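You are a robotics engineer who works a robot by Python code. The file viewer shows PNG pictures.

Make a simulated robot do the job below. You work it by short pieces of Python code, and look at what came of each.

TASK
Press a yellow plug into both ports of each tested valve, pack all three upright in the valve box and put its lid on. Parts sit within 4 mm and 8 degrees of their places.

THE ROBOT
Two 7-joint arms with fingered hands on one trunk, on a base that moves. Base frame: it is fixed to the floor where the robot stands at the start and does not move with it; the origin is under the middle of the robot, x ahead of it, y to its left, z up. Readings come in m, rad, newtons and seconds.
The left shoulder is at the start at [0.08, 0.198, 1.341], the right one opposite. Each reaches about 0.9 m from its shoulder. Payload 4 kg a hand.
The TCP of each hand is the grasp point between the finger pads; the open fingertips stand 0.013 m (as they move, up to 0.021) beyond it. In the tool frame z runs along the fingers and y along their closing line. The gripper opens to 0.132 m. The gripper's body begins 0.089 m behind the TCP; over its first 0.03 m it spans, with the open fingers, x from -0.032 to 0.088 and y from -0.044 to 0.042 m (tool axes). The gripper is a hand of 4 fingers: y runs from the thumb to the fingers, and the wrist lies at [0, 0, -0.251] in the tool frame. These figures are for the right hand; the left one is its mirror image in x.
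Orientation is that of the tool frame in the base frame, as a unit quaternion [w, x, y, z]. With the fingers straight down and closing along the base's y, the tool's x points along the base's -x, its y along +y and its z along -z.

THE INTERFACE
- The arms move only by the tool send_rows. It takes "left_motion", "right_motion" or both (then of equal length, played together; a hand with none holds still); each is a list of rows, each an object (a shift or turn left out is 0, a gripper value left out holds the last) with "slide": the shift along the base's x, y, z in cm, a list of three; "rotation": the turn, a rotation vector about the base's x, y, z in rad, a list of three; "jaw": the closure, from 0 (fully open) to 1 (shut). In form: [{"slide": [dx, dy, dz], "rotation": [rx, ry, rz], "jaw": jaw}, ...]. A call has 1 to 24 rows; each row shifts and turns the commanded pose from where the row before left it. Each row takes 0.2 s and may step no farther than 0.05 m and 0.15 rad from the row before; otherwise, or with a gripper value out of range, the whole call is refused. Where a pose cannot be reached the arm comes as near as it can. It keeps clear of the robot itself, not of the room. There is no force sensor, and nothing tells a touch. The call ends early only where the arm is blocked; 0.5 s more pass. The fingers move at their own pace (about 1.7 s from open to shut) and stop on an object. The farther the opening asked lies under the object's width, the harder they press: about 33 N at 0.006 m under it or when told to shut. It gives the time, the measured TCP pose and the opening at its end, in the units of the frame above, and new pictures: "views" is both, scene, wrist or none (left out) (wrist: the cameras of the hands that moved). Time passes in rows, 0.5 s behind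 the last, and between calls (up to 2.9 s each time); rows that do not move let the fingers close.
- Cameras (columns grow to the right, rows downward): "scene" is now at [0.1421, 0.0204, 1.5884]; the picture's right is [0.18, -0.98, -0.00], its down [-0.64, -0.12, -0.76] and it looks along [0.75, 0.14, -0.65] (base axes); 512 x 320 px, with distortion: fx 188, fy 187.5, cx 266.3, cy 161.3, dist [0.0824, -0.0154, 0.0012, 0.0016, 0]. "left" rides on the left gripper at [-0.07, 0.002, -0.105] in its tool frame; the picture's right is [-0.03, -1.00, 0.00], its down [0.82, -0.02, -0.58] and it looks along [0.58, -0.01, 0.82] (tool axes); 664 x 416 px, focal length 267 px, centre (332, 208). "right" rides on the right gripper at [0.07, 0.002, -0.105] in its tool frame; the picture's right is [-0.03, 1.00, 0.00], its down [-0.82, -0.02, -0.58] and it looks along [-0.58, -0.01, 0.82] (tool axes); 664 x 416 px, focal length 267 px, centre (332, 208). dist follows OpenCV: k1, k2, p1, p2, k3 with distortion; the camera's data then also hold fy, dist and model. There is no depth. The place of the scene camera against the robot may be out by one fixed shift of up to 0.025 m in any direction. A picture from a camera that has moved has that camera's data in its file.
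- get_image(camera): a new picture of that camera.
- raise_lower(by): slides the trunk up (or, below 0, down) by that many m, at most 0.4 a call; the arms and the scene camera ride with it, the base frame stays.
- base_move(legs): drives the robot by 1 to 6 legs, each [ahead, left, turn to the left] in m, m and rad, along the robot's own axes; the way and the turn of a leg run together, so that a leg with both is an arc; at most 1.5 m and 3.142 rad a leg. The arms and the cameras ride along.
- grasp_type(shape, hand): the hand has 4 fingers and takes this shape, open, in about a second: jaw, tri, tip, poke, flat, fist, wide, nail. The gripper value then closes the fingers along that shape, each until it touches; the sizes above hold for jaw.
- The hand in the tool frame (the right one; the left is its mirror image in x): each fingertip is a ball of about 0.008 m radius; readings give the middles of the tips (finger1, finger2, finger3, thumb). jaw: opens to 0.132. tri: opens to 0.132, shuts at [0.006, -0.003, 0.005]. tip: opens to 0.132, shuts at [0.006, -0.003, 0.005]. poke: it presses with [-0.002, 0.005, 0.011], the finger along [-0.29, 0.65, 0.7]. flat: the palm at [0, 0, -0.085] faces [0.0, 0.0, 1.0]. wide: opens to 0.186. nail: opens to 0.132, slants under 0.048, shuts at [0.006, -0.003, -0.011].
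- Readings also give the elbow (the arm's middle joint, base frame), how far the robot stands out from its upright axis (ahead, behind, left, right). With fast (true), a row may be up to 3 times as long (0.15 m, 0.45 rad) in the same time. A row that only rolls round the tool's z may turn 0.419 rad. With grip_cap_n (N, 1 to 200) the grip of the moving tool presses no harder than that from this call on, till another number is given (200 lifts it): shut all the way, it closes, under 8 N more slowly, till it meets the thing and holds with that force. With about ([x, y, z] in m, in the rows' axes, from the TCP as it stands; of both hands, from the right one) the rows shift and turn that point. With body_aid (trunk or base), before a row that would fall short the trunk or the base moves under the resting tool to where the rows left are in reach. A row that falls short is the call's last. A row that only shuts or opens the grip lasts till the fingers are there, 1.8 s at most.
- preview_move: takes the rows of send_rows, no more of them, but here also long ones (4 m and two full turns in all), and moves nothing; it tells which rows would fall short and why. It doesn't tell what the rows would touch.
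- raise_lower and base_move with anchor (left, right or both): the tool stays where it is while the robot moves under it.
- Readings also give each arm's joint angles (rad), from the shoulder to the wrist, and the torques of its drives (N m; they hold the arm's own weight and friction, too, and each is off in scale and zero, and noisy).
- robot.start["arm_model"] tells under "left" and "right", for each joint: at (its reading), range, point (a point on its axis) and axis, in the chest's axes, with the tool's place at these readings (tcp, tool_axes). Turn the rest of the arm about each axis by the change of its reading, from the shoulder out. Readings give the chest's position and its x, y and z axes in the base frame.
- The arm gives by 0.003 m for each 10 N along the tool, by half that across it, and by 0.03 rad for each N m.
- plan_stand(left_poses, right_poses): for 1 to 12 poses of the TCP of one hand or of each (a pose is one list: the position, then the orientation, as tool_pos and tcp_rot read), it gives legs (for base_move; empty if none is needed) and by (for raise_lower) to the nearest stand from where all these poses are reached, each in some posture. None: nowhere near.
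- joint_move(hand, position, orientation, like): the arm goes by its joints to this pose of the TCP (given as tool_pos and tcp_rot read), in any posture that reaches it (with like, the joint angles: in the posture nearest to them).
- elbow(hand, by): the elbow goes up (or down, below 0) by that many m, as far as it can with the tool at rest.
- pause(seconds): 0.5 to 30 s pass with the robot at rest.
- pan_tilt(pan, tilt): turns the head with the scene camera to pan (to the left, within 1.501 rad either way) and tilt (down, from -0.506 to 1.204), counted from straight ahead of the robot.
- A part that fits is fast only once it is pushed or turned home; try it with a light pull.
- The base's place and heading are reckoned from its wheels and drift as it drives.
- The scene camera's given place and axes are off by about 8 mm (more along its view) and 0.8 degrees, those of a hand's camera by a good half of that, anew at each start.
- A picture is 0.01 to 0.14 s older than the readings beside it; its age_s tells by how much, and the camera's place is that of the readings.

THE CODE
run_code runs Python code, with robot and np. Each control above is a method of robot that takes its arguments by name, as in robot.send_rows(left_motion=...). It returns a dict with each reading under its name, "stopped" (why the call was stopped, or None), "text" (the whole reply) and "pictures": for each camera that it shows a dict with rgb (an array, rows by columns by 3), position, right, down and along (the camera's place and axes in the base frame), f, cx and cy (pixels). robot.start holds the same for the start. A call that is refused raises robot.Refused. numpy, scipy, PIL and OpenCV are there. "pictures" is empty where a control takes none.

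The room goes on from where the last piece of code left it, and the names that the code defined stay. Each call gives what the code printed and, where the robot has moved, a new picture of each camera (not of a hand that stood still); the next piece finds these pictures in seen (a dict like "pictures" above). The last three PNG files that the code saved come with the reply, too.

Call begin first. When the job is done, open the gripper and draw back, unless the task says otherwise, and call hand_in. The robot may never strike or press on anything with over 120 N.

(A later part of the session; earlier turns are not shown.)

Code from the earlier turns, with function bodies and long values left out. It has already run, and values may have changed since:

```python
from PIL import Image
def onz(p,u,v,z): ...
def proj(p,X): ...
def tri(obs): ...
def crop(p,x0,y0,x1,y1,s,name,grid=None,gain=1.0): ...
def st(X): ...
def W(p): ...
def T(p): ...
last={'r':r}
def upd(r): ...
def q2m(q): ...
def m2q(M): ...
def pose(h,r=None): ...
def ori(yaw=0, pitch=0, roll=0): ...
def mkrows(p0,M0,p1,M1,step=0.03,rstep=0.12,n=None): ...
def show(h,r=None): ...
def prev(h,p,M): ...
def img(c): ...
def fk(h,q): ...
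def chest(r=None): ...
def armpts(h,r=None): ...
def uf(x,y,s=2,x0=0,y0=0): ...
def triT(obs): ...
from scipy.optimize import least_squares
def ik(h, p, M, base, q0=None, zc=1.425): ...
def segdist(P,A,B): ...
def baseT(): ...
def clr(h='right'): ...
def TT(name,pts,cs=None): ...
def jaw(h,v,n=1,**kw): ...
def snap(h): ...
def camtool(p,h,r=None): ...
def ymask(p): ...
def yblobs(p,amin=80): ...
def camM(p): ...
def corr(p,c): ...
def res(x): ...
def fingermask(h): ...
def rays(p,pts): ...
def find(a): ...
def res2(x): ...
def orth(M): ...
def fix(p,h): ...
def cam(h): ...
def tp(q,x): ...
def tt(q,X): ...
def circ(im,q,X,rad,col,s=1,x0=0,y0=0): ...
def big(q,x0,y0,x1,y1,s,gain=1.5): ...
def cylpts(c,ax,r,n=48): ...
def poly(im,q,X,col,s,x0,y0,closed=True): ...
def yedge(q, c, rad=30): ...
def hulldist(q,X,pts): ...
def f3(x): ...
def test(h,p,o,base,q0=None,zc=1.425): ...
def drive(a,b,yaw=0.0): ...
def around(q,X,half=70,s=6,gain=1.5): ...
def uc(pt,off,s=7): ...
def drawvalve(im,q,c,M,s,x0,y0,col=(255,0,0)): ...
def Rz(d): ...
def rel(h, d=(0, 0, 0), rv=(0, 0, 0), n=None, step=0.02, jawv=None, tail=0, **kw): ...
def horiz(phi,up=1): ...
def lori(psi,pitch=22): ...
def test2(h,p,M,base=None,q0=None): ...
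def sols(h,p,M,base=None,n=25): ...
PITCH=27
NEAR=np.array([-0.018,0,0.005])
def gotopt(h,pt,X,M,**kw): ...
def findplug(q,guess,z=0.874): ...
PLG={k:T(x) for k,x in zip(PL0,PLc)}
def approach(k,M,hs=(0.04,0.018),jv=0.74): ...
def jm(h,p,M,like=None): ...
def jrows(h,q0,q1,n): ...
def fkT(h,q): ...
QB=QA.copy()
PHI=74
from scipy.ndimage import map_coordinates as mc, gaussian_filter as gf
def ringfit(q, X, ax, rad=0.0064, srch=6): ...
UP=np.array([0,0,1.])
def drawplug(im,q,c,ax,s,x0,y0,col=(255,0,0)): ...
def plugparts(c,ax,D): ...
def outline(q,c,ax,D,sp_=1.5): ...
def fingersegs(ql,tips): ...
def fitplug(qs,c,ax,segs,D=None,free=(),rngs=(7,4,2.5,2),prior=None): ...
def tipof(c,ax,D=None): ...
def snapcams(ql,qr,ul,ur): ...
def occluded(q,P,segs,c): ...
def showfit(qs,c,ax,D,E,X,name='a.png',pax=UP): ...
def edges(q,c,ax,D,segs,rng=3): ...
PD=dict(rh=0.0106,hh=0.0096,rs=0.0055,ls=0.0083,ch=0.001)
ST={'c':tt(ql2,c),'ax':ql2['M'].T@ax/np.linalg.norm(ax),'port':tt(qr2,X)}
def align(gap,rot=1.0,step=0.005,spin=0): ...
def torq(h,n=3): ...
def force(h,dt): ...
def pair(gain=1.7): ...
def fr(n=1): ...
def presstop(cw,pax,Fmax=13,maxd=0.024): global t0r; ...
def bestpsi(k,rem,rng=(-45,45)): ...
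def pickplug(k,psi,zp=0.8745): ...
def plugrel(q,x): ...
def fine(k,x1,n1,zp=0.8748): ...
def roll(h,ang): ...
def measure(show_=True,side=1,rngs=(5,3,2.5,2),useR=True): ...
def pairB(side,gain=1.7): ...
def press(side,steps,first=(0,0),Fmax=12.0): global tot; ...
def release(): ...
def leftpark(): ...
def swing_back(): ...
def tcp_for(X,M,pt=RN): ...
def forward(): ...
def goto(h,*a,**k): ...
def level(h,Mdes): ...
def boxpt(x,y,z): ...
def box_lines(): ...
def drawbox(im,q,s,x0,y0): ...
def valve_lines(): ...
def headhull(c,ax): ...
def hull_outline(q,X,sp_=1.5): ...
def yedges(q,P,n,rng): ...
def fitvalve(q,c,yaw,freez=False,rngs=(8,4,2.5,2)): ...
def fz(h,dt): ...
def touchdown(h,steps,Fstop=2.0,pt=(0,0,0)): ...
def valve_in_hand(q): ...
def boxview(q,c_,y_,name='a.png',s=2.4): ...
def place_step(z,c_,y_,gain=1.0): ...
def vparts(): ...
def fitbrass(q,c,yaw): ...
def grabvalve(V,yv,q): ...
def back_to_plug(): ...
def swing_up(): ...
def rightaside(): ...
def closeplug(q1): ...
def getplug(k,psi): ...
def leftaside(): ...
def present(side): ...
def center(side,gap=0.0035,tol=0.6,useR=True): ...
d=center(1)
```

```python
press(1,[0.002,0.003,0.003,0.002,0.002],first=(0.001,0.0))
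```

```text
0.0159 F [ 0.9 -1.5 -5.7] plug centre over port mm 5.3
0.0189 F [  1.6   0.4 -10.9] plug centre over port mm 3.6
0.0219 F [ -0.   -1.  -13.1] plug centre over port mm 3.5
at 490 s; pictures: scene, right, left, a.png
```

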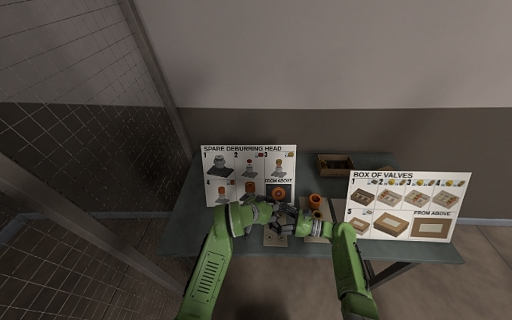

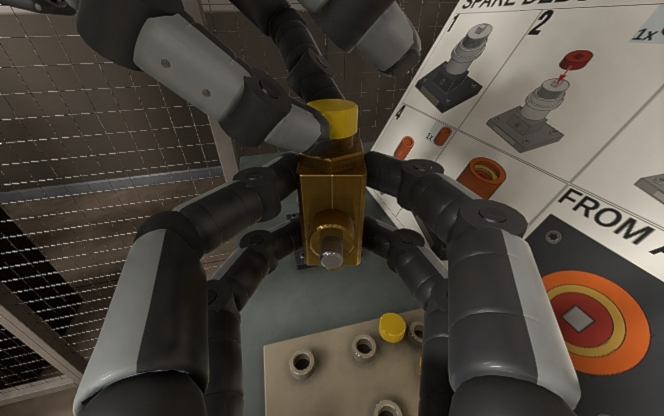

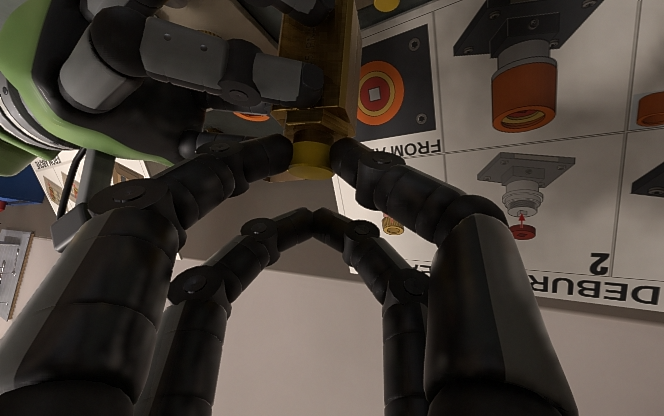

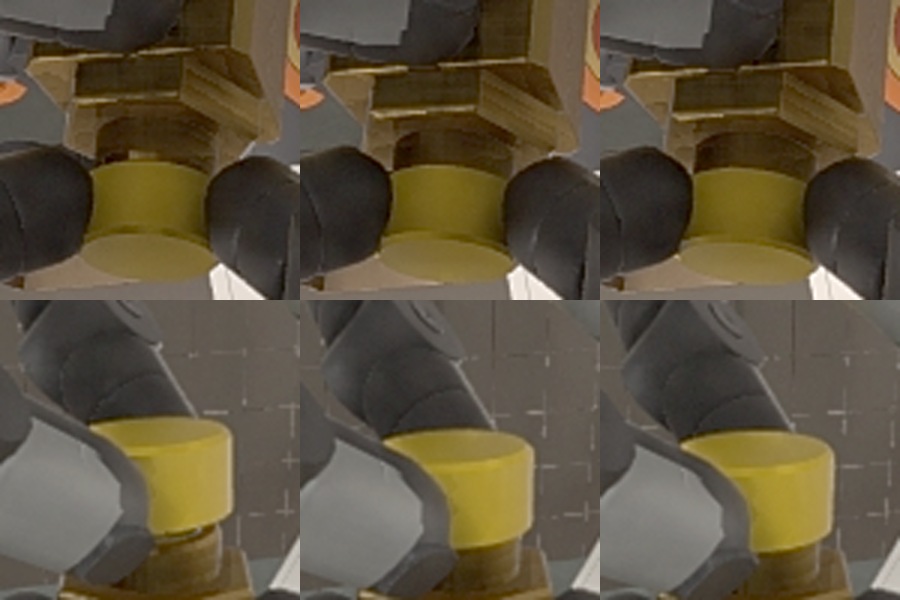

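```python
release()
qr=cam('right'); c,ax,D,E,err=fitplug([qr],tp(qr,ST['port']+[0.005,0,0]),qr['M'][:,0],[],rngs=(4,3,2.5),prior=(0.0008,0.2))
print('seat',err,tt(qr,c),qr['M'].T@ax,ST['port'])
im=big(qr,250,85,410,285,4,1.8); drawvalve(im,qr,tp(qr,[0.0002,0.0003,0.0047]),qr['M']@np.diag([1,-1,-1]),4,250,85); Image.fromarray(im).save('a.png')
rel('left',[0,0.03,0.01]); goto('left',[0.06,1.33,1.12],lori(-25,PITCH),jaw=0.6,quiet=True)
goto('right',[0.07,1.12,1.10],horiz(PHI,1),quiet=True); rightaside()
goto('left',[0.10,1.20,0.985],lori(0,10)); L1=cam('left')
goto('left',[0.09,1.19,0.95],lori(0,35)); L2=cam('left')
o=[]
for k in ('m_l','f_r','f_l'):
    c,ax,D,E,err=fitplug([L1,L2],W(PLG[k]),UP,[],rngs=(8,5,3,2.5)); print(k,PLG[k],T(c),T(ax),err); PLG[k]=T(c)
Image.fromarray(np.hstack([around(q,W([0.14,1.18,0.87]),65,5,1.8)[0] for q in (L1,L2)])).save('b.png')
```

```text
eased 0.008986836994301117 [ 0.5 -1.2 -2.8]
seat 0.12257116256398604 [0.0419 0.0003 0.0052] [ 0.9992  0.0129 -0.0386] [0.0372 0.0003 0.0049]
right T [0.07   1.     1.2415] z-axis [0.4924 0.8704 0.0056] y-axis [ 0.8704 -0.4924 -0.0044] open 0.0232 q [0.691, -0.466, 1.21, 1.148, 2.386, -2.161, 1.082] stopped None
left T [0.1021 1.1997 0.9826] z-axis [ 0.1676 -0.0031 -0.9859] y-axis [-0.004  -1.      0.0024] open 0.0529 q [-0.489, 0.206, 0.335, 1.452, 2.199, 2.332, 1.171] stopped None
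left T [0.0881 1.1886 0.9517] z-axis [ 0.5771  0.0075 -0.8166] y-axis [ 0.0059 -1.     -0.0051] open 0.0529 q [-0.675, -0.031, 0.183, 1.728, 2.253, 1.672, 1.723] stopped None
m_l [0.1199 1.1981 0.8732] [0.1217 1.198  0.8729] [-0.1564 -0.0152  0.9876] 0.19092968302346947
f_r [0.1353 1.1597 0.874 ] [0.1369 1.1597 0.8739] [-0.0399  0.1041  0.9938] 0.24504302023217406
f_l [0.1596 1.1867 0.8736] [0.1623 1.1862 0.8733] [ 0.1889 -0.0913  0.9777] 0.22370360827277125
at 504 s; pictures: scene, right, left, a.png, b.png
```

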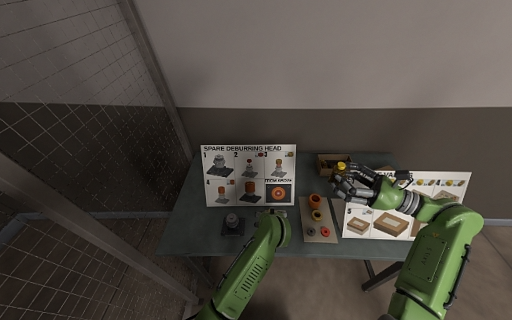

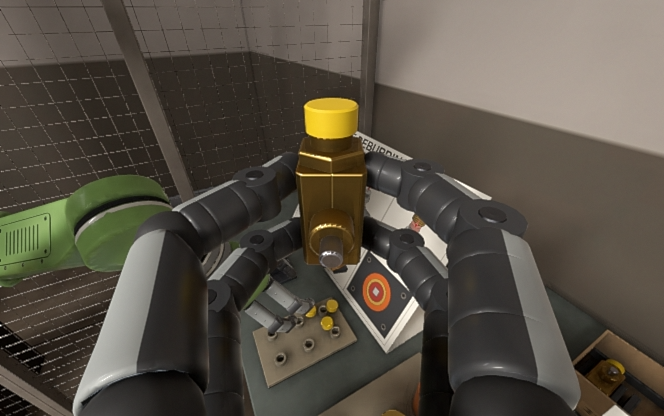

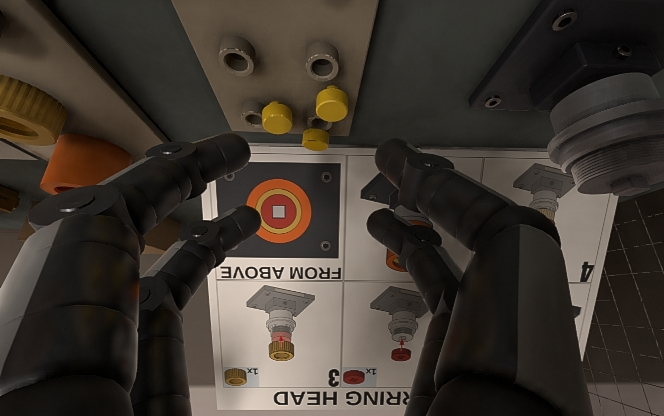

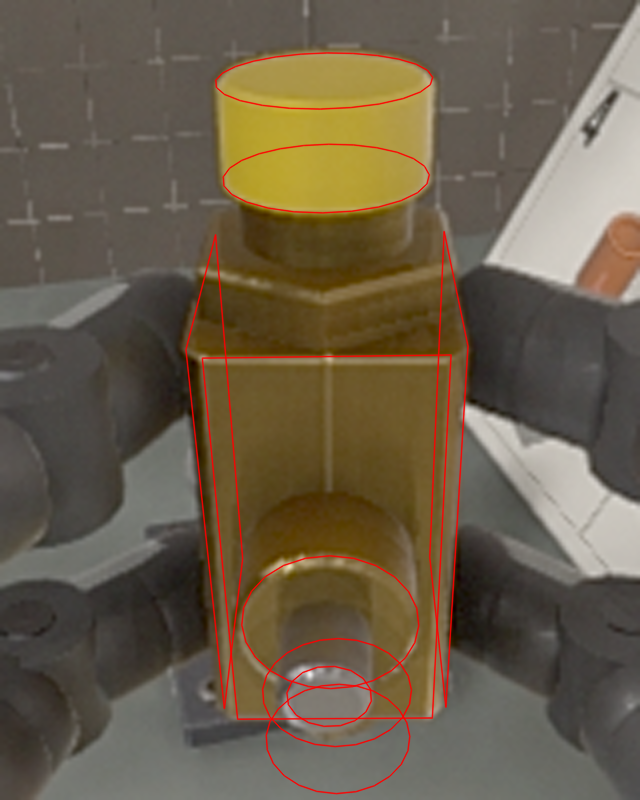

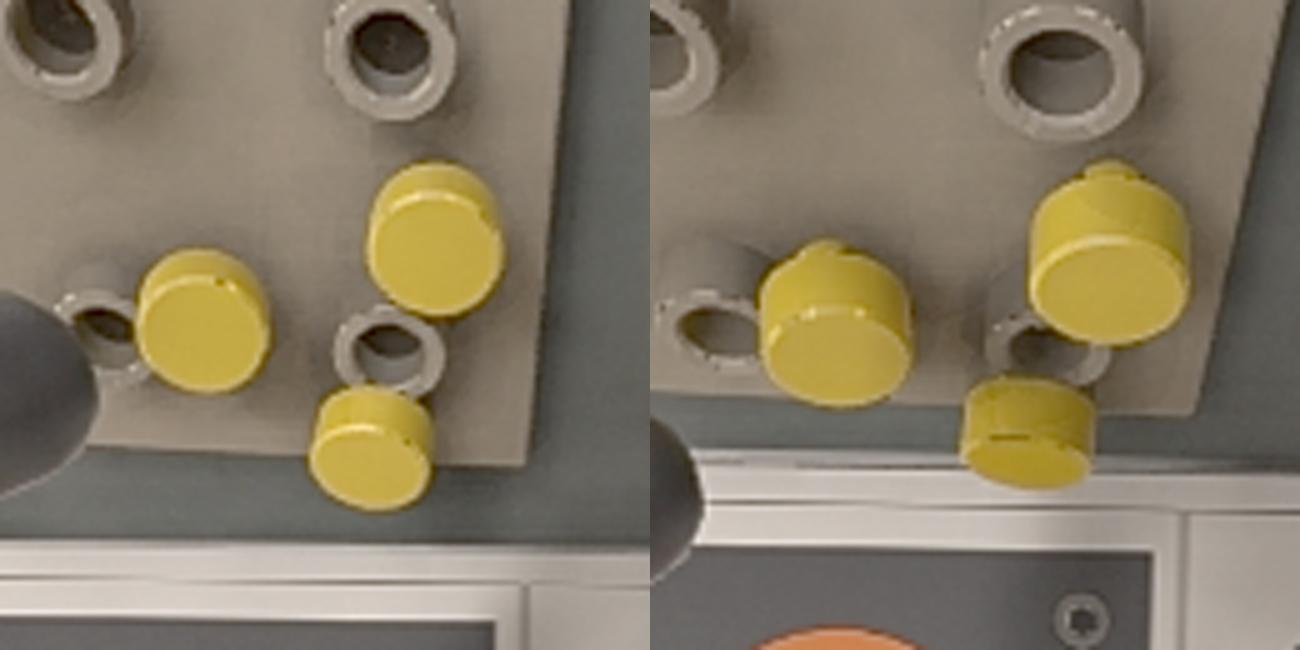

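```python
def fine(k,x1,n1,zp=0.8742):
    for it in range(4):
        q1=cam('left'); x1,ax,err=plugrel(q1,x1); n1=T(tp(q1,NEAR)); hd=T(q1['M'][:,0])*[1,1,0]; hd/=np.linalg.norm(hd)
        d=np.r_[x1[:2],zp]+hd*0.0005-n1; print('d',d,'ax',ax,round(err,2))
        if np.linalg.norm(d[:2])<0.0012 and abs(d[2])<0.0015: return q1
        rel('left',d*[0.7,0.7,0.5],tail=1)
    return q1
q1=getplug('m_l',-33); show('left')
closeplug(q1); Image.open('a.png').save('b.png')
ST['portB']=np.array([-0.0368,0.0005,0.0047])
leftaside(); present(-1)
```

```text
far [0.1231 1.198  0.874 ] [0.1217 1.198  0.8729] 0.0109 0.22
0.04 [0.1225 1.1982 0.8738] [-0.0003 -0.0006  0.0405] [-0.05    0.0058  0.9987] 0.12
0.018 [0.1214 1.1997 0.8738] [ 0.0009 -0.0008  0.0171] [-0.0678  0.0152  0.9976] 0.11
0.008 [0.1218 1.1991 0.8738] [-0.0015  0.0002  0.0089] [-0.0568  0.0197  0.9982] 0.15
d [ 0.0001 -0.0005 -0.0006] ax [-0.0468  0.0391  0.9981] 0.17
left T [0.1337 1.1915 0.8879] z-axis [ 0.3766 -0.2498 -0.8921] y-axis [-0.5452 -0.8383  0.0045] open 0.035 q [-0.394, 0.122, 0.124, 1.459, 2.806, 1.475, 0.958] stopped None
[[-0.0177, 0.0163, 0.0045], [0.0184, 0.0035, 0.0046], [0.0183, -0.0066, 0.0052], [-0.0177, -0.0156, 0.0049]]
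[[-0.0179, 0.0148, 0.0043], [0.0185, 0.0039, 0.0049], [0.0181, -0.0058, 0.0048], [-0.0176, -0.0138, 0.0047]]
right T [0.0686 1.1897 1.0289] z-axis [ 0.2787  0.9602 -0.0156] y-axis [-0.9604  0.2787  0.0001] open 0.0233 q [0.201, -0.161, 0.361, 1.253, 2.129, -1.798, -2.698] stopped None
ring 1.01 27 1 0 gap 0.5 port in R [-0.038   0.0005  0.0059] | fit 0.18 c in L [-0.0153  0.0015  0.0072] ax in L [ 0.5354  0.1108 -0.8373]
tip-port mm [-1.8811 -1.9762 11.6123] ax-pax deg [-0.7174 -9.1442 -0.6268]
at 532 s; pictures: scene, right, left, b.png, a.png
```

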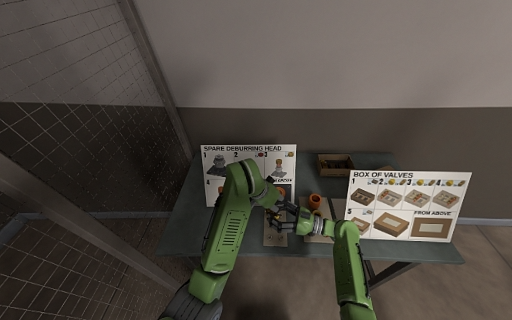

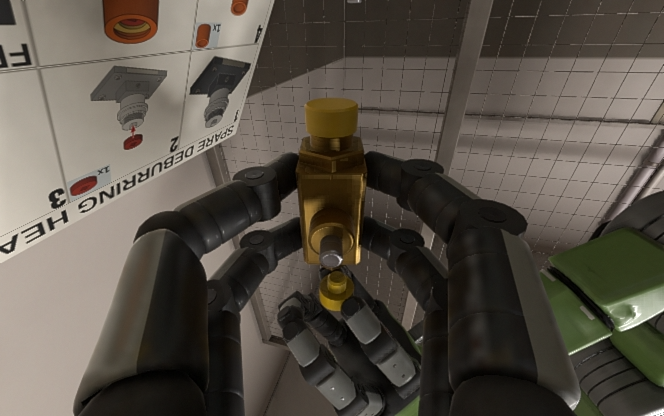

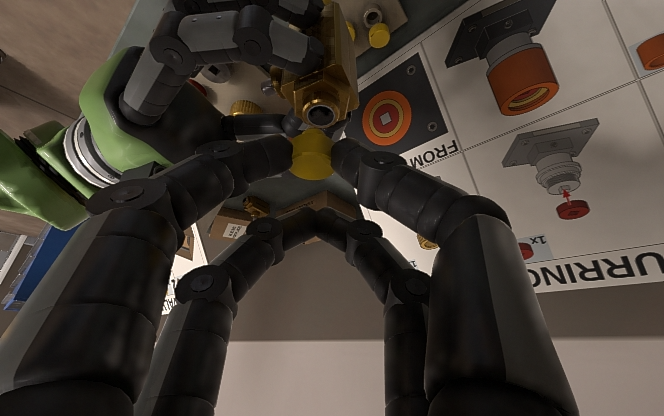

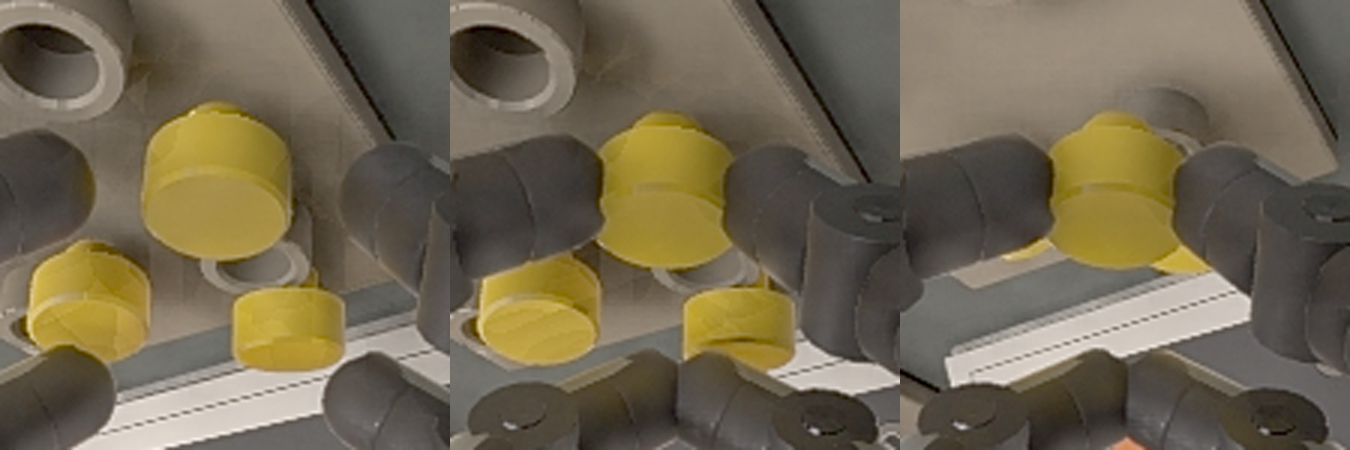

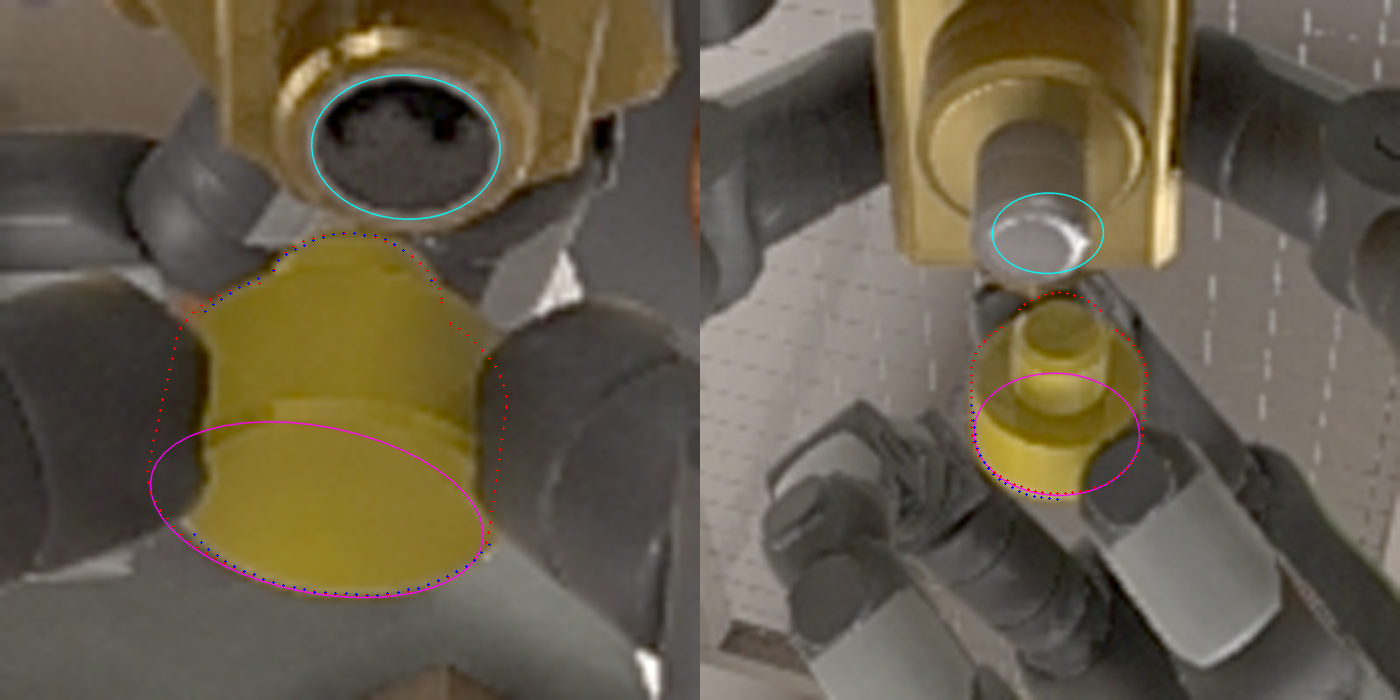

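```python
def edges(q,c,ax,D,segs,rng=3):
    rgb=q['rgb'].astype(float); y=gf(1.5*rgb[...,1]-0.5*rgb[...,0]-rgb[...,2],0.4); E=[]
    for P,n in outline(q,c,ax,D):
        ok=~occluded(q,P,segs,c)&(P[:,1]>4); P=P[ok]; n=n[ok]; ts=np.arange(-rng-0.8,rng+0.81,0.1); pts=[]
        for p,nn in zip(P,n):
            Q=p+np.outer(ts,nn); v=mc(y,[Q[:,1],Q[:,0]],order=1); dv=v[:-16]-v[16:]; k=np.argmax(dv)
            if 0<k<len(dv)-1 and dv[k]>5 and v[k]>10:
                w=np.clip(dv-0.6*dv[k],0,None)*(np.abs(np.arange(len(dv))-k)<14); pts.append(p+nn*(w@ts[8:-8])/w.sum())
        E.append(np.array(pts).reshape(-1,2))
    return E
qr=cam('right')
im=big(qr,285,150,385,290,7,1.8); drawvalve(im,qr,tp(qr,[0.0002,0.0,0.0047]),qr['M']@np.diag([1,-1,-1]),7,285,150); Image.fromarray(im).save('b.png')
ST['portB']=np.array([-0.0368,-0.0003,0.0047])
measure(True,-1)
```

```text
ring 1.02 28 1 0 gap 0.2 port in R [-0.0374 -0.0003  0.0053] | fit 0.22 c in L [-0.0154  0.0014  0.0069] ax in L [ 0.5316  0.0932 -0.8419]
tip-port mm [-2.6241 -1.407  12.5501] ax-pax deg [-0.2759 -8.1856 -0.4907]
at 532 s; pictures: b.png, a.png
```

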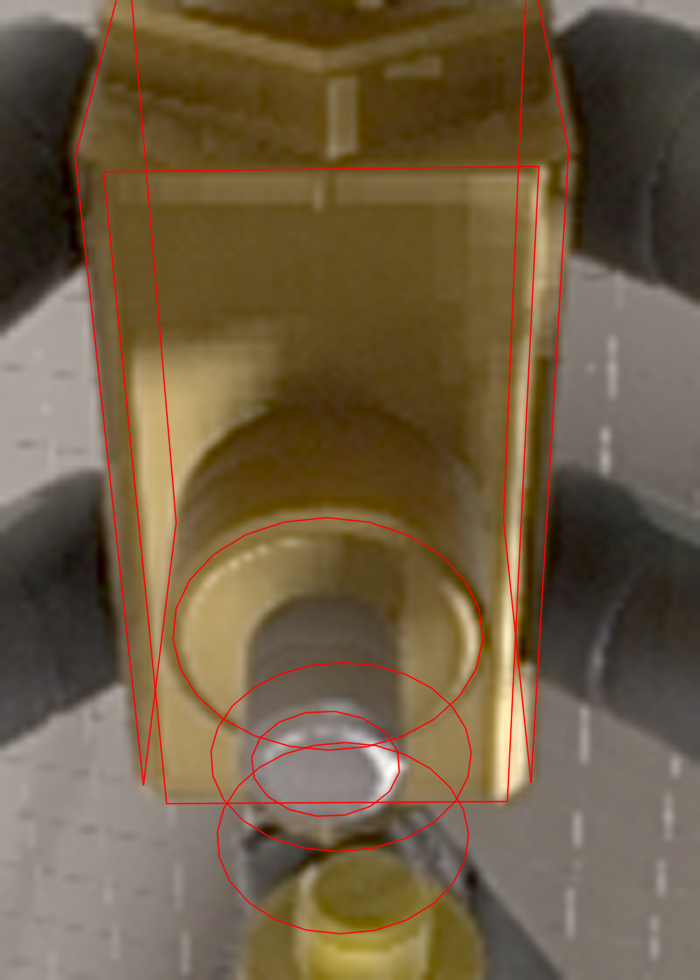

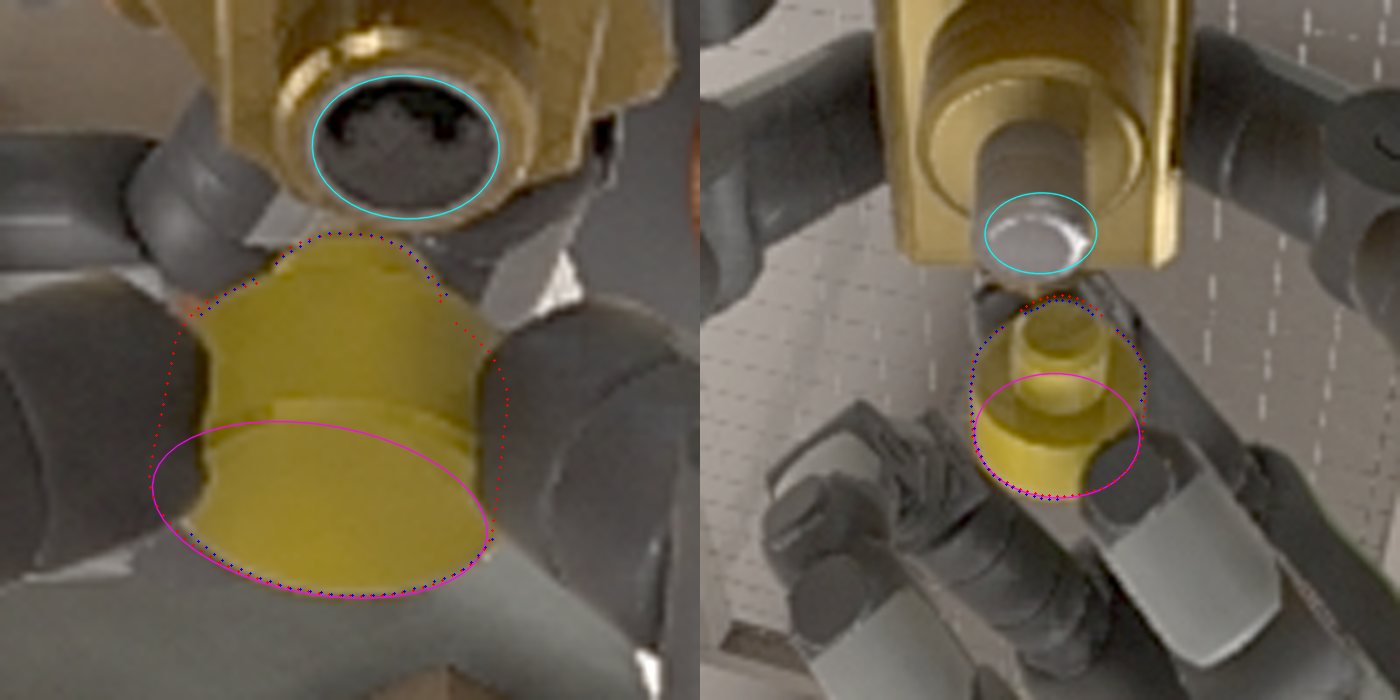

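```python
align(0.012,rot=0.85); measure(False,-1)
align(0.010,rot=0.5); measure(False,-1)
align(0.008,rot=0); measure(False,-1)
align(0.004,rot=0); measure(False,-1,useR=False)
d=center(-1,useR=False); print(d); show('left')
t0r=torq('right'); tot=0
if np.linalg.norm(d[:2])<0.001: press(-1,[d[2]+0.001,0.003,0.003,0.003],first=-0.5*d[:2])
```

```text
ring 1.02 21 1 0 gap 0.2 port in R [-0.038  -0.0003  0.0059] | fit 0.26 c in L [-0.0158  0.0016  0.0054] ax in L [ 0.5794  0.1279 -0.8049]
tip-port mm [-0.1019  0.9601 11.864 ] ax-pax deg [ 1.1458 -5.0399 -0.1835]
ring 1.01 23 1 0 gap 0.1 port in R [-0.0377 -0.0003  0.0056] | fit 0.2 c in L [-0.0157  0.0013  0.0061] ax in L [ 0.5512  0.1043 -0.8278]
tip-port mm [ 0.7728 -0.6745 11.0466] ax-pax deg [ 0.207  -0.1821  0.0001]
ring 1.01 19 1 0 gap 1.2 port in R [-0.0375 -0.0003  0.0054] | fit 0.2 c in L [-0.0158  0.0014  0.006 ] ax in L [ 0.5437  0.1124 -0.8317]
tip-port mm [-0.7595  0.9338  7.8578] ax-pax deg [-0.6463 -0.1625  0.0023]
ring 1.0 19 1 0 gap 0.0 port in R [-0.0375 -0.0003  0.0054] | fit 0.08 c in L [-0.0158  0.0005  0.0071] ax in L [ 0.4697  0.0078 -0.8828]
tip-port mm [ 1.1058 -2.8886  3.0113] ax-pax deg [-0.3301  7.6669 -0.6039]
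ring 1.01 16 1 0 gap 0.9 port in R [-0.0369 -0.0003  0.0048] | fit 0.07 c in L [-0.0157  0.0005  0.0072] ax in L [ 0.4683  0.0079 -0.8835]
tip-port mm [-0.823   0.4569  5.2113] ax-pax deg [-0.5097  7.7723 -0.6198]
ring 0.98 16 1 0 gap 0.6 port in R [-0.0368 -0.0003  0.0047] | fit 0.06 c in L [-0.0158  0.0005  0.007 ] ax in L [ 0.471   0.0078 -0.8821]
tip-port mm [ 0.9294 -0.014   2.1701] ax-pax deg [-0.3206  7.6629 -0.6038]
ring 1.01 14 1 0 gap 0.3 port in R [-0.0379 -0.0003  0.0058] | fit 0.06 c in L [-0.0157  0.0005  0.0072] ax in L [ 0.4671  0.0075 -0.8842]
tip-port mm [ 0.7668 -1.3815  2.7461] ax-pax deg [-0.439   7.8556 -0.6321]
ring 1.01 16 1 0 gap 0.3 port in R [-0.0363 -0.0003  0.0042] | fit 0.08 c in L [-0.0157  0.0005  0.0072] ax in L [ 0.4645  0.0074 -0.8855]
tip-port mm [-0.9879  0.6258  5.6653] ax-pax deg [-0.5626  7.9766 -0.6506]
[-0.001   0.0006  0.0057]
left T [0.0778 1.1913 1.0993] z-axis [ 0.3433 -0.4462 -0.8265] y-axis [-0.6711 -0.7322  0.1165] open 0.0111 q [-0.318, -0.073, 0.534, 1.861, 2.662, 2.251, 0.534] stopped None
at 539 s; pictures: scene, left
```

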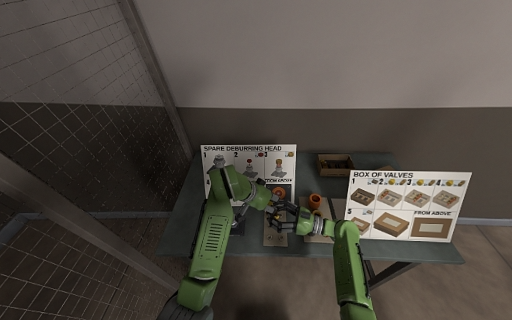

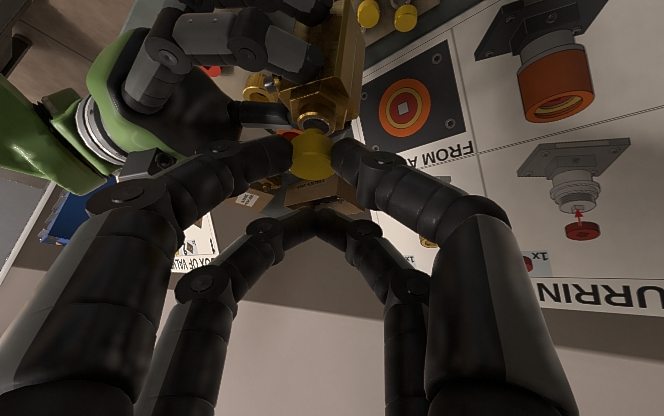

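```python
rel('left',[0,0,0.008],tail=1); measure(False,-1,useR=False)
ql,qr=ST['ql'],ST['qr']; c,ax=ST['cw'],ST['axw']
def drawfull(im,q,c,ax,s,x0,y0,col):
    for z,r_ in ((0.0048,.0098),(0.004,.0106),(-0.0048,.0106),(-0.0048,.0055),(-0.0131,.0045)): poly(im,q,cylpts(c+ax*z,ax,r_),col,s,x0,y0)
o=[]
for q,hf,s_ in ((ql,35,10),(qr,25,14)):
    im,x0,y0=around(q,c-ax*0.003,hf,s_,2.0); drawfull(im,q,c,ax,s_,x0,y0,(255,0,0)); o.append(im)
Image.fromarray(np.hstack(o)).save('a.png')
```

```text
ring 1.02 20 1 0 gap 0.3 port in R [-0.038  -0.0003  0.0059] | fit 0.09 c in L [-0.0157  0.0005  0.0073] ax in L [ 0.4619  0.0019 -0.887 ]
tip-port mm [ 0.7389 -0.2851 12.4155] ax-pax deg [-0.5655  8.3099 -0.7023]
at 539 s; pictures: scene, left, a.png
```

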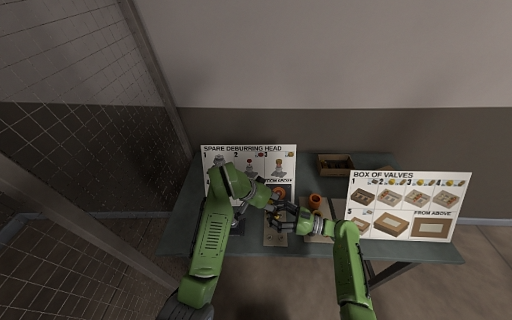

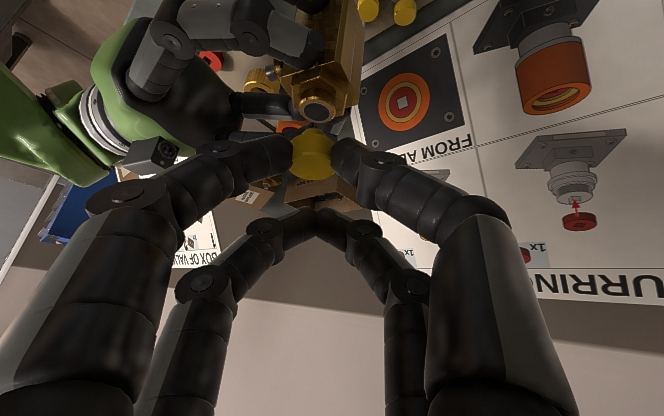

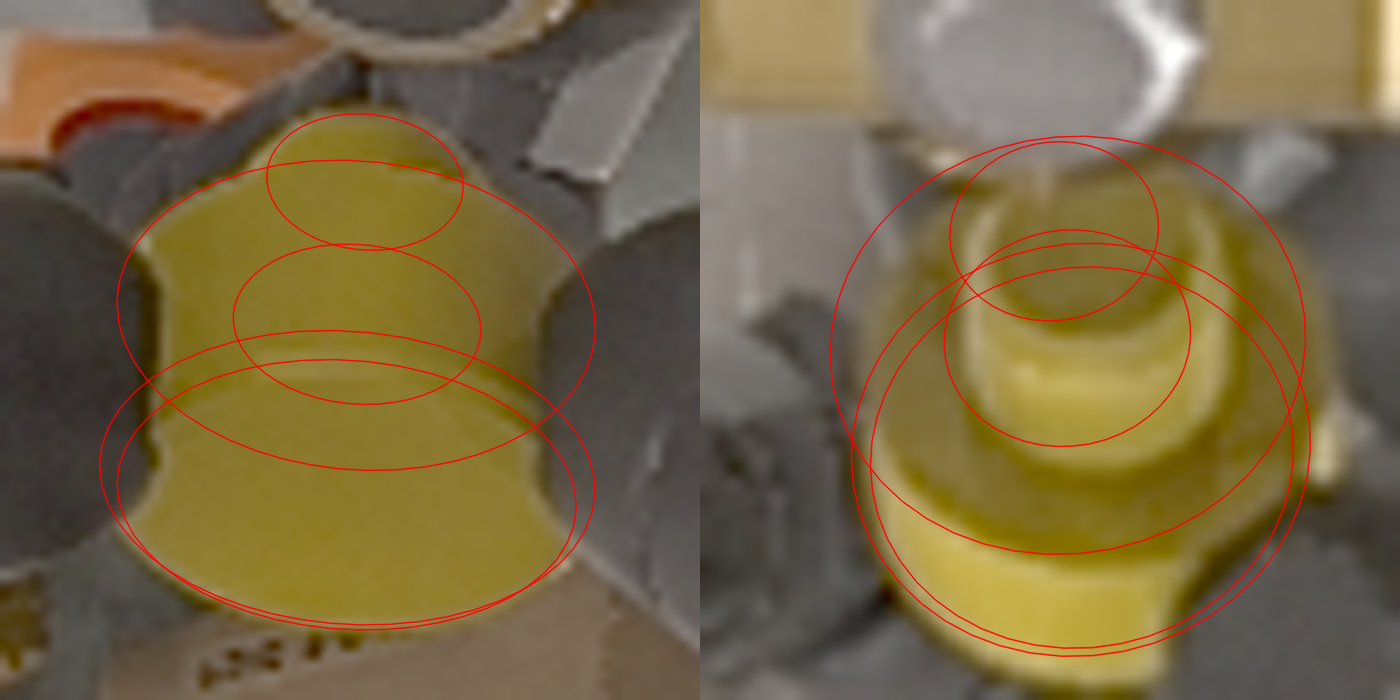

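```python
_edges=edges
def edges(q,c,ax,D,segs,rng=3):
    E=_edges(q,c,ax,D,segs,rng)
    if 'vmin' in q: E=[e[e[:,1]>q['vmin']] for e in E]
    return E
def measureB(show_=False):
    ql=cam('left'); qr=cam('right'); pax=-qr['M'][:,0]; g=tp(qr,ST['portB'])
    ul,sl,el=ringfit(ql,g,pax,srch=6); ql,qr,X,e=snapcams(ql,qr,ul,proj(qr,g))
    qr['vmin']=proj(qr,tp(qr,ST['portB']+[0,0,-0.0088]))[1]+2
    t=last['r']['left_fingertips']; segs=fingersegs(ql,[[-0.018,t[0][1],0.005],[-0.018,t[3][1],0.005]])
    c,ax,D,E,e1=fitplug([ql],tp(ql,ST['c']),ql['M']@ST['ax'],segs,rngs=(6,4,2.5,2),prior=(0.001,0.1)); ax/=np.linalg.norm(ax)
    # depth along the left ray from the right picture
    d=c-ql['position']; d/=np.linalg.norm(d); x=np.zeros(2); gp=np.cross(d,c-qr['position']); gp/=np.linalg.norm(gp)
    for rng in (5,3,2.5):
        Er=edges(qr,c+d*x[0]+gp*x[1],ax,PD,segs,rng)
        f=lambda x:np.concatenate([hulldist(qr,P,e_) for P,e_ in zip(plugparts(c+d*x[0]+gp*x[1],ax,PD),Er) if len(e_)]+[x*100])
        s=least_squares(f,x,loss='soft_l1',f_scale=0.4,x_scale=0.001); x=s.x
    c=c+d*x[0]
    print('ring',round(sl,2),round(el),'fit',round(e1,2),round(np.median(np.abs(s.fun)),2),len(s.fun),'depth,gap mm',x*1000,'c in L',tt(ql,c),'ax in L',ql['M'].T@ax)
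    print('tip-port mm',T(tipof(c,ax)-X)*1000,'ax-pax deg',np.degrees(T(ax-pax)))
    ST.update(c=tt(ql,c),ax=ql['M'].T@ax,ql=ql,qr=qr,X=X,cw=c,axw=ax,pax=pax)
    if show_: showfit([ql,qr],c,ax,PD,[E[0],Er],X,pax=pax)
def center(side,gap=0.0035,tol=0.6):
    for it in range(4):
        d=T(tipof(ST['cw'],ST['axw'])-ST['X'])
        if np.linalg.norm(d[:2])<tol/1000 and d[2]<gap+0.002: break
        rel('left',[-0.7*d[0],-0.7*d[1],(gap-d[2])*0.8],tail=1); measure(False,1) if side==1 else measureB()
    return T(tipof(ST['cw'],ST['axw'])-ST['X'])
measureB(); align(0.009,rot=0.8); measureB(); align(0.005,rot=0); measureB()
d=center(-1); print(d)
t0r=torq('right'); tot=0
if np.linalg.norm(d[:2])<0.001: press(-1,[d[2]+0.001,0.003,0.003,0.003],first=-0.5*d[:2])
```

```text
ring 1.02 21 fit 0.05 0.14 45 depth,gap mm [-1.6777  1.2895] c in L [-0.0164  0.0004  0.0058] ax in L [ 0.4582 -0.0065 -0.8889]
tip-port mm [-0.1395  0.7216 13.1974] ax-pax deg [-0.4177  8.82   -0.7853]
ring 1.0 18 fit 0.1 0.19 39 depth,gap mm [-1.1763  0.8526] c in L [-0.016   0.0005  0.0065] ax in L [ 0.4641  0.0038 -0.8858]
tip-port mm [-0.4937  1.4463  8.2974] ax-pax deg [-0.325   1.0965 -0.0221]
ring 0.99 19 fit 0.09 0.15 36 depth,gap mm [-1.4217  0.8867] c in L [-0.0162  0.0004  0.0062] ax in L [ 0.4646  0.002  -0.8855]
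tip-port mm [-0.3181 -0.6966  5.2823] ax-pax deg [-0.3707  1.0888 -0.0216]
ring 1.0 19 fit 0.1 0.07 33 depth,gap mm [-0.5658  0.5184] c in L [-0.0158  0.0005  0.007 ] ax in L [ 0.4659  0.0051 -0.8848]
tip-port mm [ 0.9245 -0.0023  4.2374] ax-pax deg [-0.1458  0.9651 -0.0185]
ring 1.0 18 fit 0.13 0.19 31 depth,gap mm [-1.2988  0.8918] c in L [-0.0161  0.0004  0.0063] ax in L [ 0.467  -0.0031 -0.8842]
tip-port mm [0.3168 0.5405 3.2124] ax-pax deg [ 0.1412  1.2897 -0.0306]
ring 1.0 18 fit 0.06 0.16 32 depth,gap mm [-0.9635  0.7172] c in L [-0.016   0.0005  0.0065] ax in L [ 0.4758  0.0024 -0.8795]
tip-port mm [-0.3378  0.1878  3.6344] ax-pax deg [ 0.2708  0.6258 -0.0131]
[-0.0003  0.0002  0.0036]
0.0046 F [ 0.1  0.2 -0.3] plug centre over port mm 13.2
0.0076 F [ 0.5  0.6 -2.8] plug centre over port mm 9.3
0.0106 F [ 0.3  1.1 -4.7] plug centre over port mm 9.5
0.0136 F [ 1.3 -0.4 -7.7] plug centre over port mm 7.4
at 553 s; pictures: scene, right, left, a.png
```

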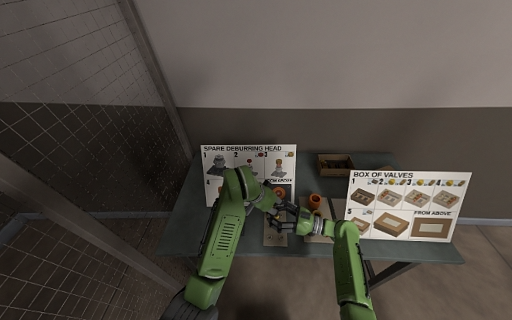

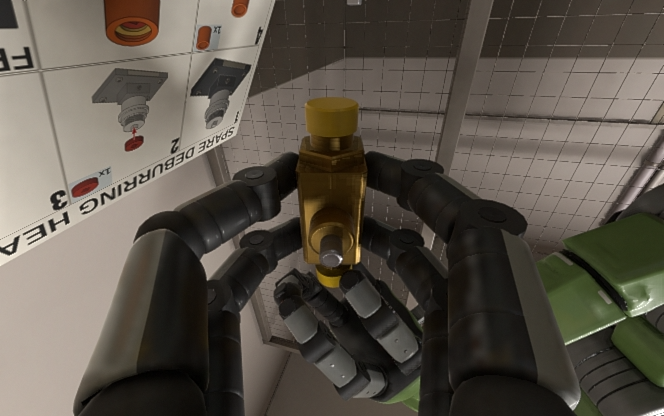

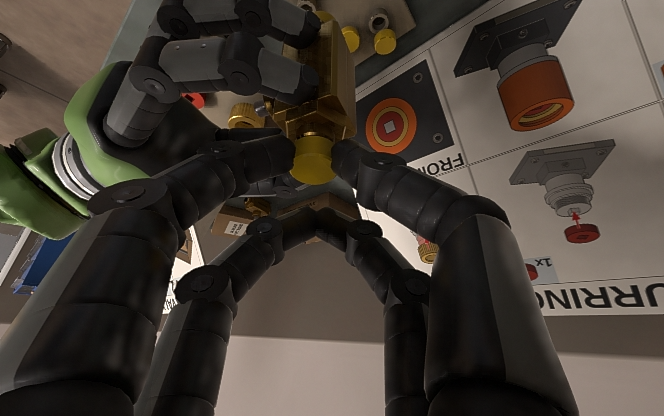

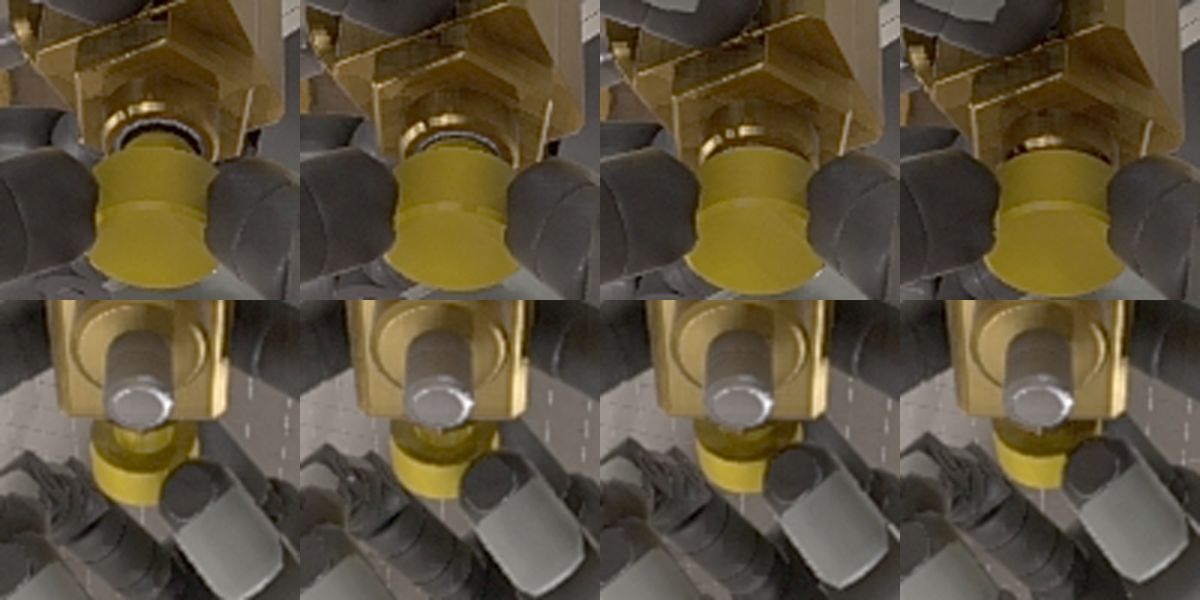

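```python
press(-1,[0.002,0.003,0.003,0.002,0.002])
```

```text
0.0156 F [ 0.8 -0.2 -5.9] plug centre over port mm 3.5
0.0186 F [ 0.2 -1.1 -9.1] plug centre over port mm 2.5
0.0216 F [  2.    0.5 -12.7] plug centre over port mm 2.6
at 558 s; pictures: scene, right, left, a.png
```

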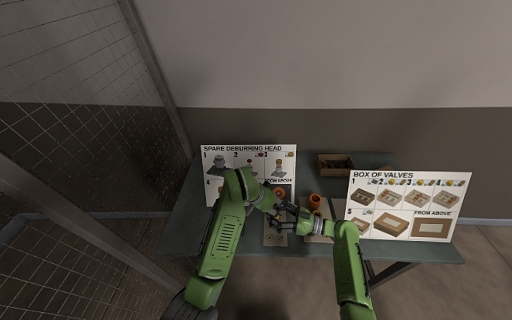

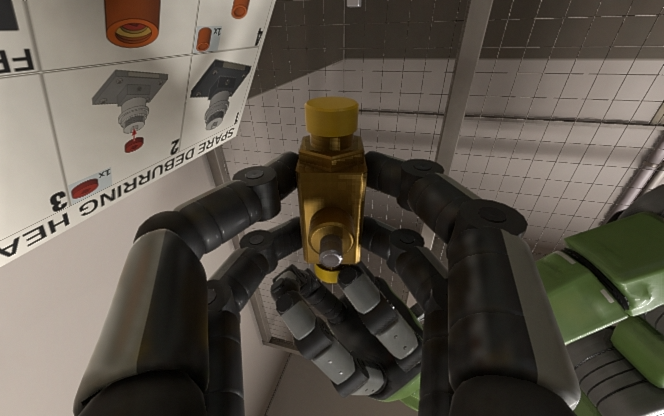

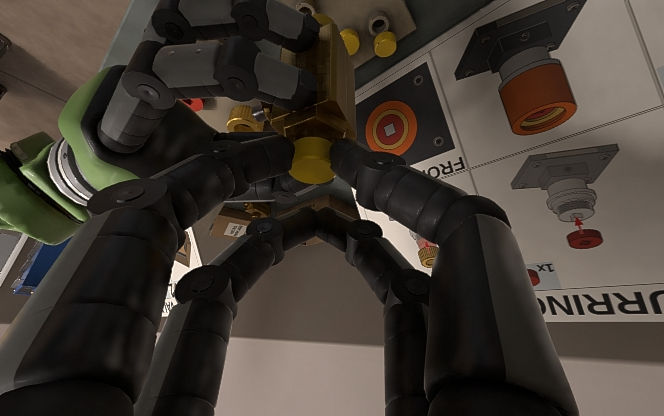

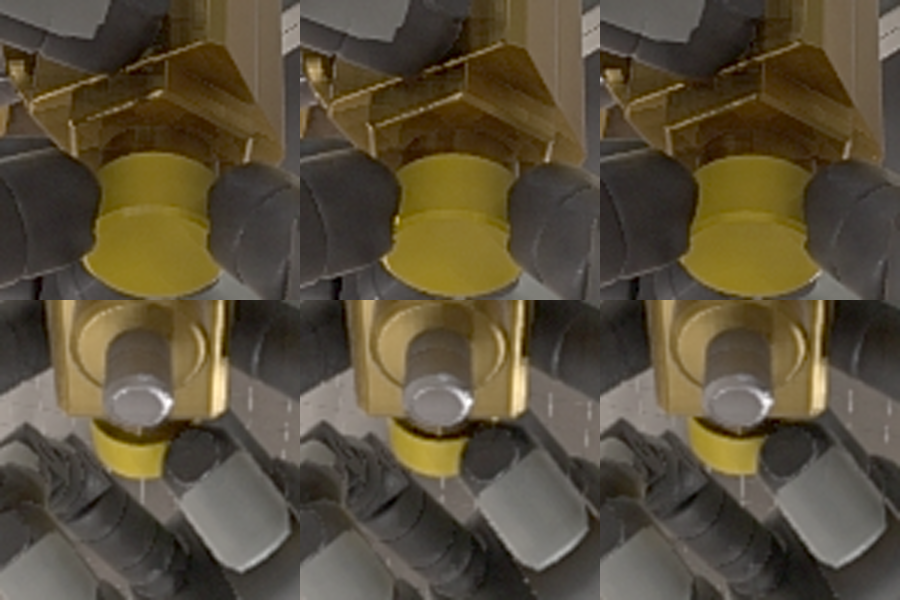

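```python
release(); rel('left',[0,0.03,0.01]); leftpark()
def swing_back():
    upd(robot.send_rows(right_motion=roll('right',np.pi))); 
    b=baseT(); o=np.array([b[0]+0.4156,b[1]-1.2134,0])
    goto('right',o+[0.07,1.15,1.25],horiz(PHI,1),quiet=True)
    p,M,_=fkT('right',QB); goto('right',p,M,quiet=True)
    q=np.array(last['r']['right_joint angles']); qa=q.copy(); qa[5]=0.9
    rows=jrows('right',q,qa,14); t=robot.preview_move(right_motion=rows)['text']
    assert t.startswith('every'),t
    upd(robot.send_rows(right_motion=rows))
    q=np.array(last['r']['right_joint angles']); assert q[5]>0.3
    qe=np.array([0.2,-0.55,1.007,2.089,2.423,2.363,0.36])
    rows=jrows('right',q,qe,12); t=robot.preview_move(right_motion=rows)['text']; assert t.startswith('every'),t
    upd(robot.send_rows(right_motion=rows)); show('right')
    goto('right',o+[0.04,0.94,1.10],ori(0,20))
swing_back()
def forward():
    b=baseT(); drive(b[0],1.26); drive(-0.17,1.26); show('right'); print(clr())
forward()
```

```text
eased 0.00837976963596139 [-0.1  0.  -2.1]
left T [-0.0159  1.4341  1.1015] z-axis [ 0.5033  0.0023 -0.8641] y-axis [ 0.0014 -1.     -0.0019] open 0.0524 q [0.117, -0.531, 0.588, 2.346, 2.292, 2.398, 0.583] stopped None
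right T [0.0704 0.9484 1.1868] z-axis [ 0.6691 -0.1184 -0.7337] y-axis [-0.1402  0.9494 -0.2812] open 0.0234 q [0.155, -0.651, 1.257, 1.874, 2.388, 2.145, 0.41] stopped stopped in row 12 (right hand): the arm was blocked (arm near the robot's body); the commanded pose is now the measured one
right T [0.0393 0.9414 1.1013] z-axis [ 0.3474 -0.0022 -0.9377] y-axis [-0.0001  1.     -0.0023] open 0.0235 q [0.25, -0.641, 1.36, 1.539, 2.278, 2.461, 0.407] stopped None
base None [-0.4147  1.2608  0.0573]
base None [-0.1753  1.2631 -0.1146]
right T [0.2832 0.9906 1.1001] z-axis [ 0.345  -0.0007 -0.9386] y-axis [-0.0046  1.     -0.0025] open 0.0235 q [0.251, -0.641, 1.356, 1.541, 2.279, 2.457, 0.407] stopped None
c1 0.118 c2 0.113
at 590 s; pictures: scene, right, left
```

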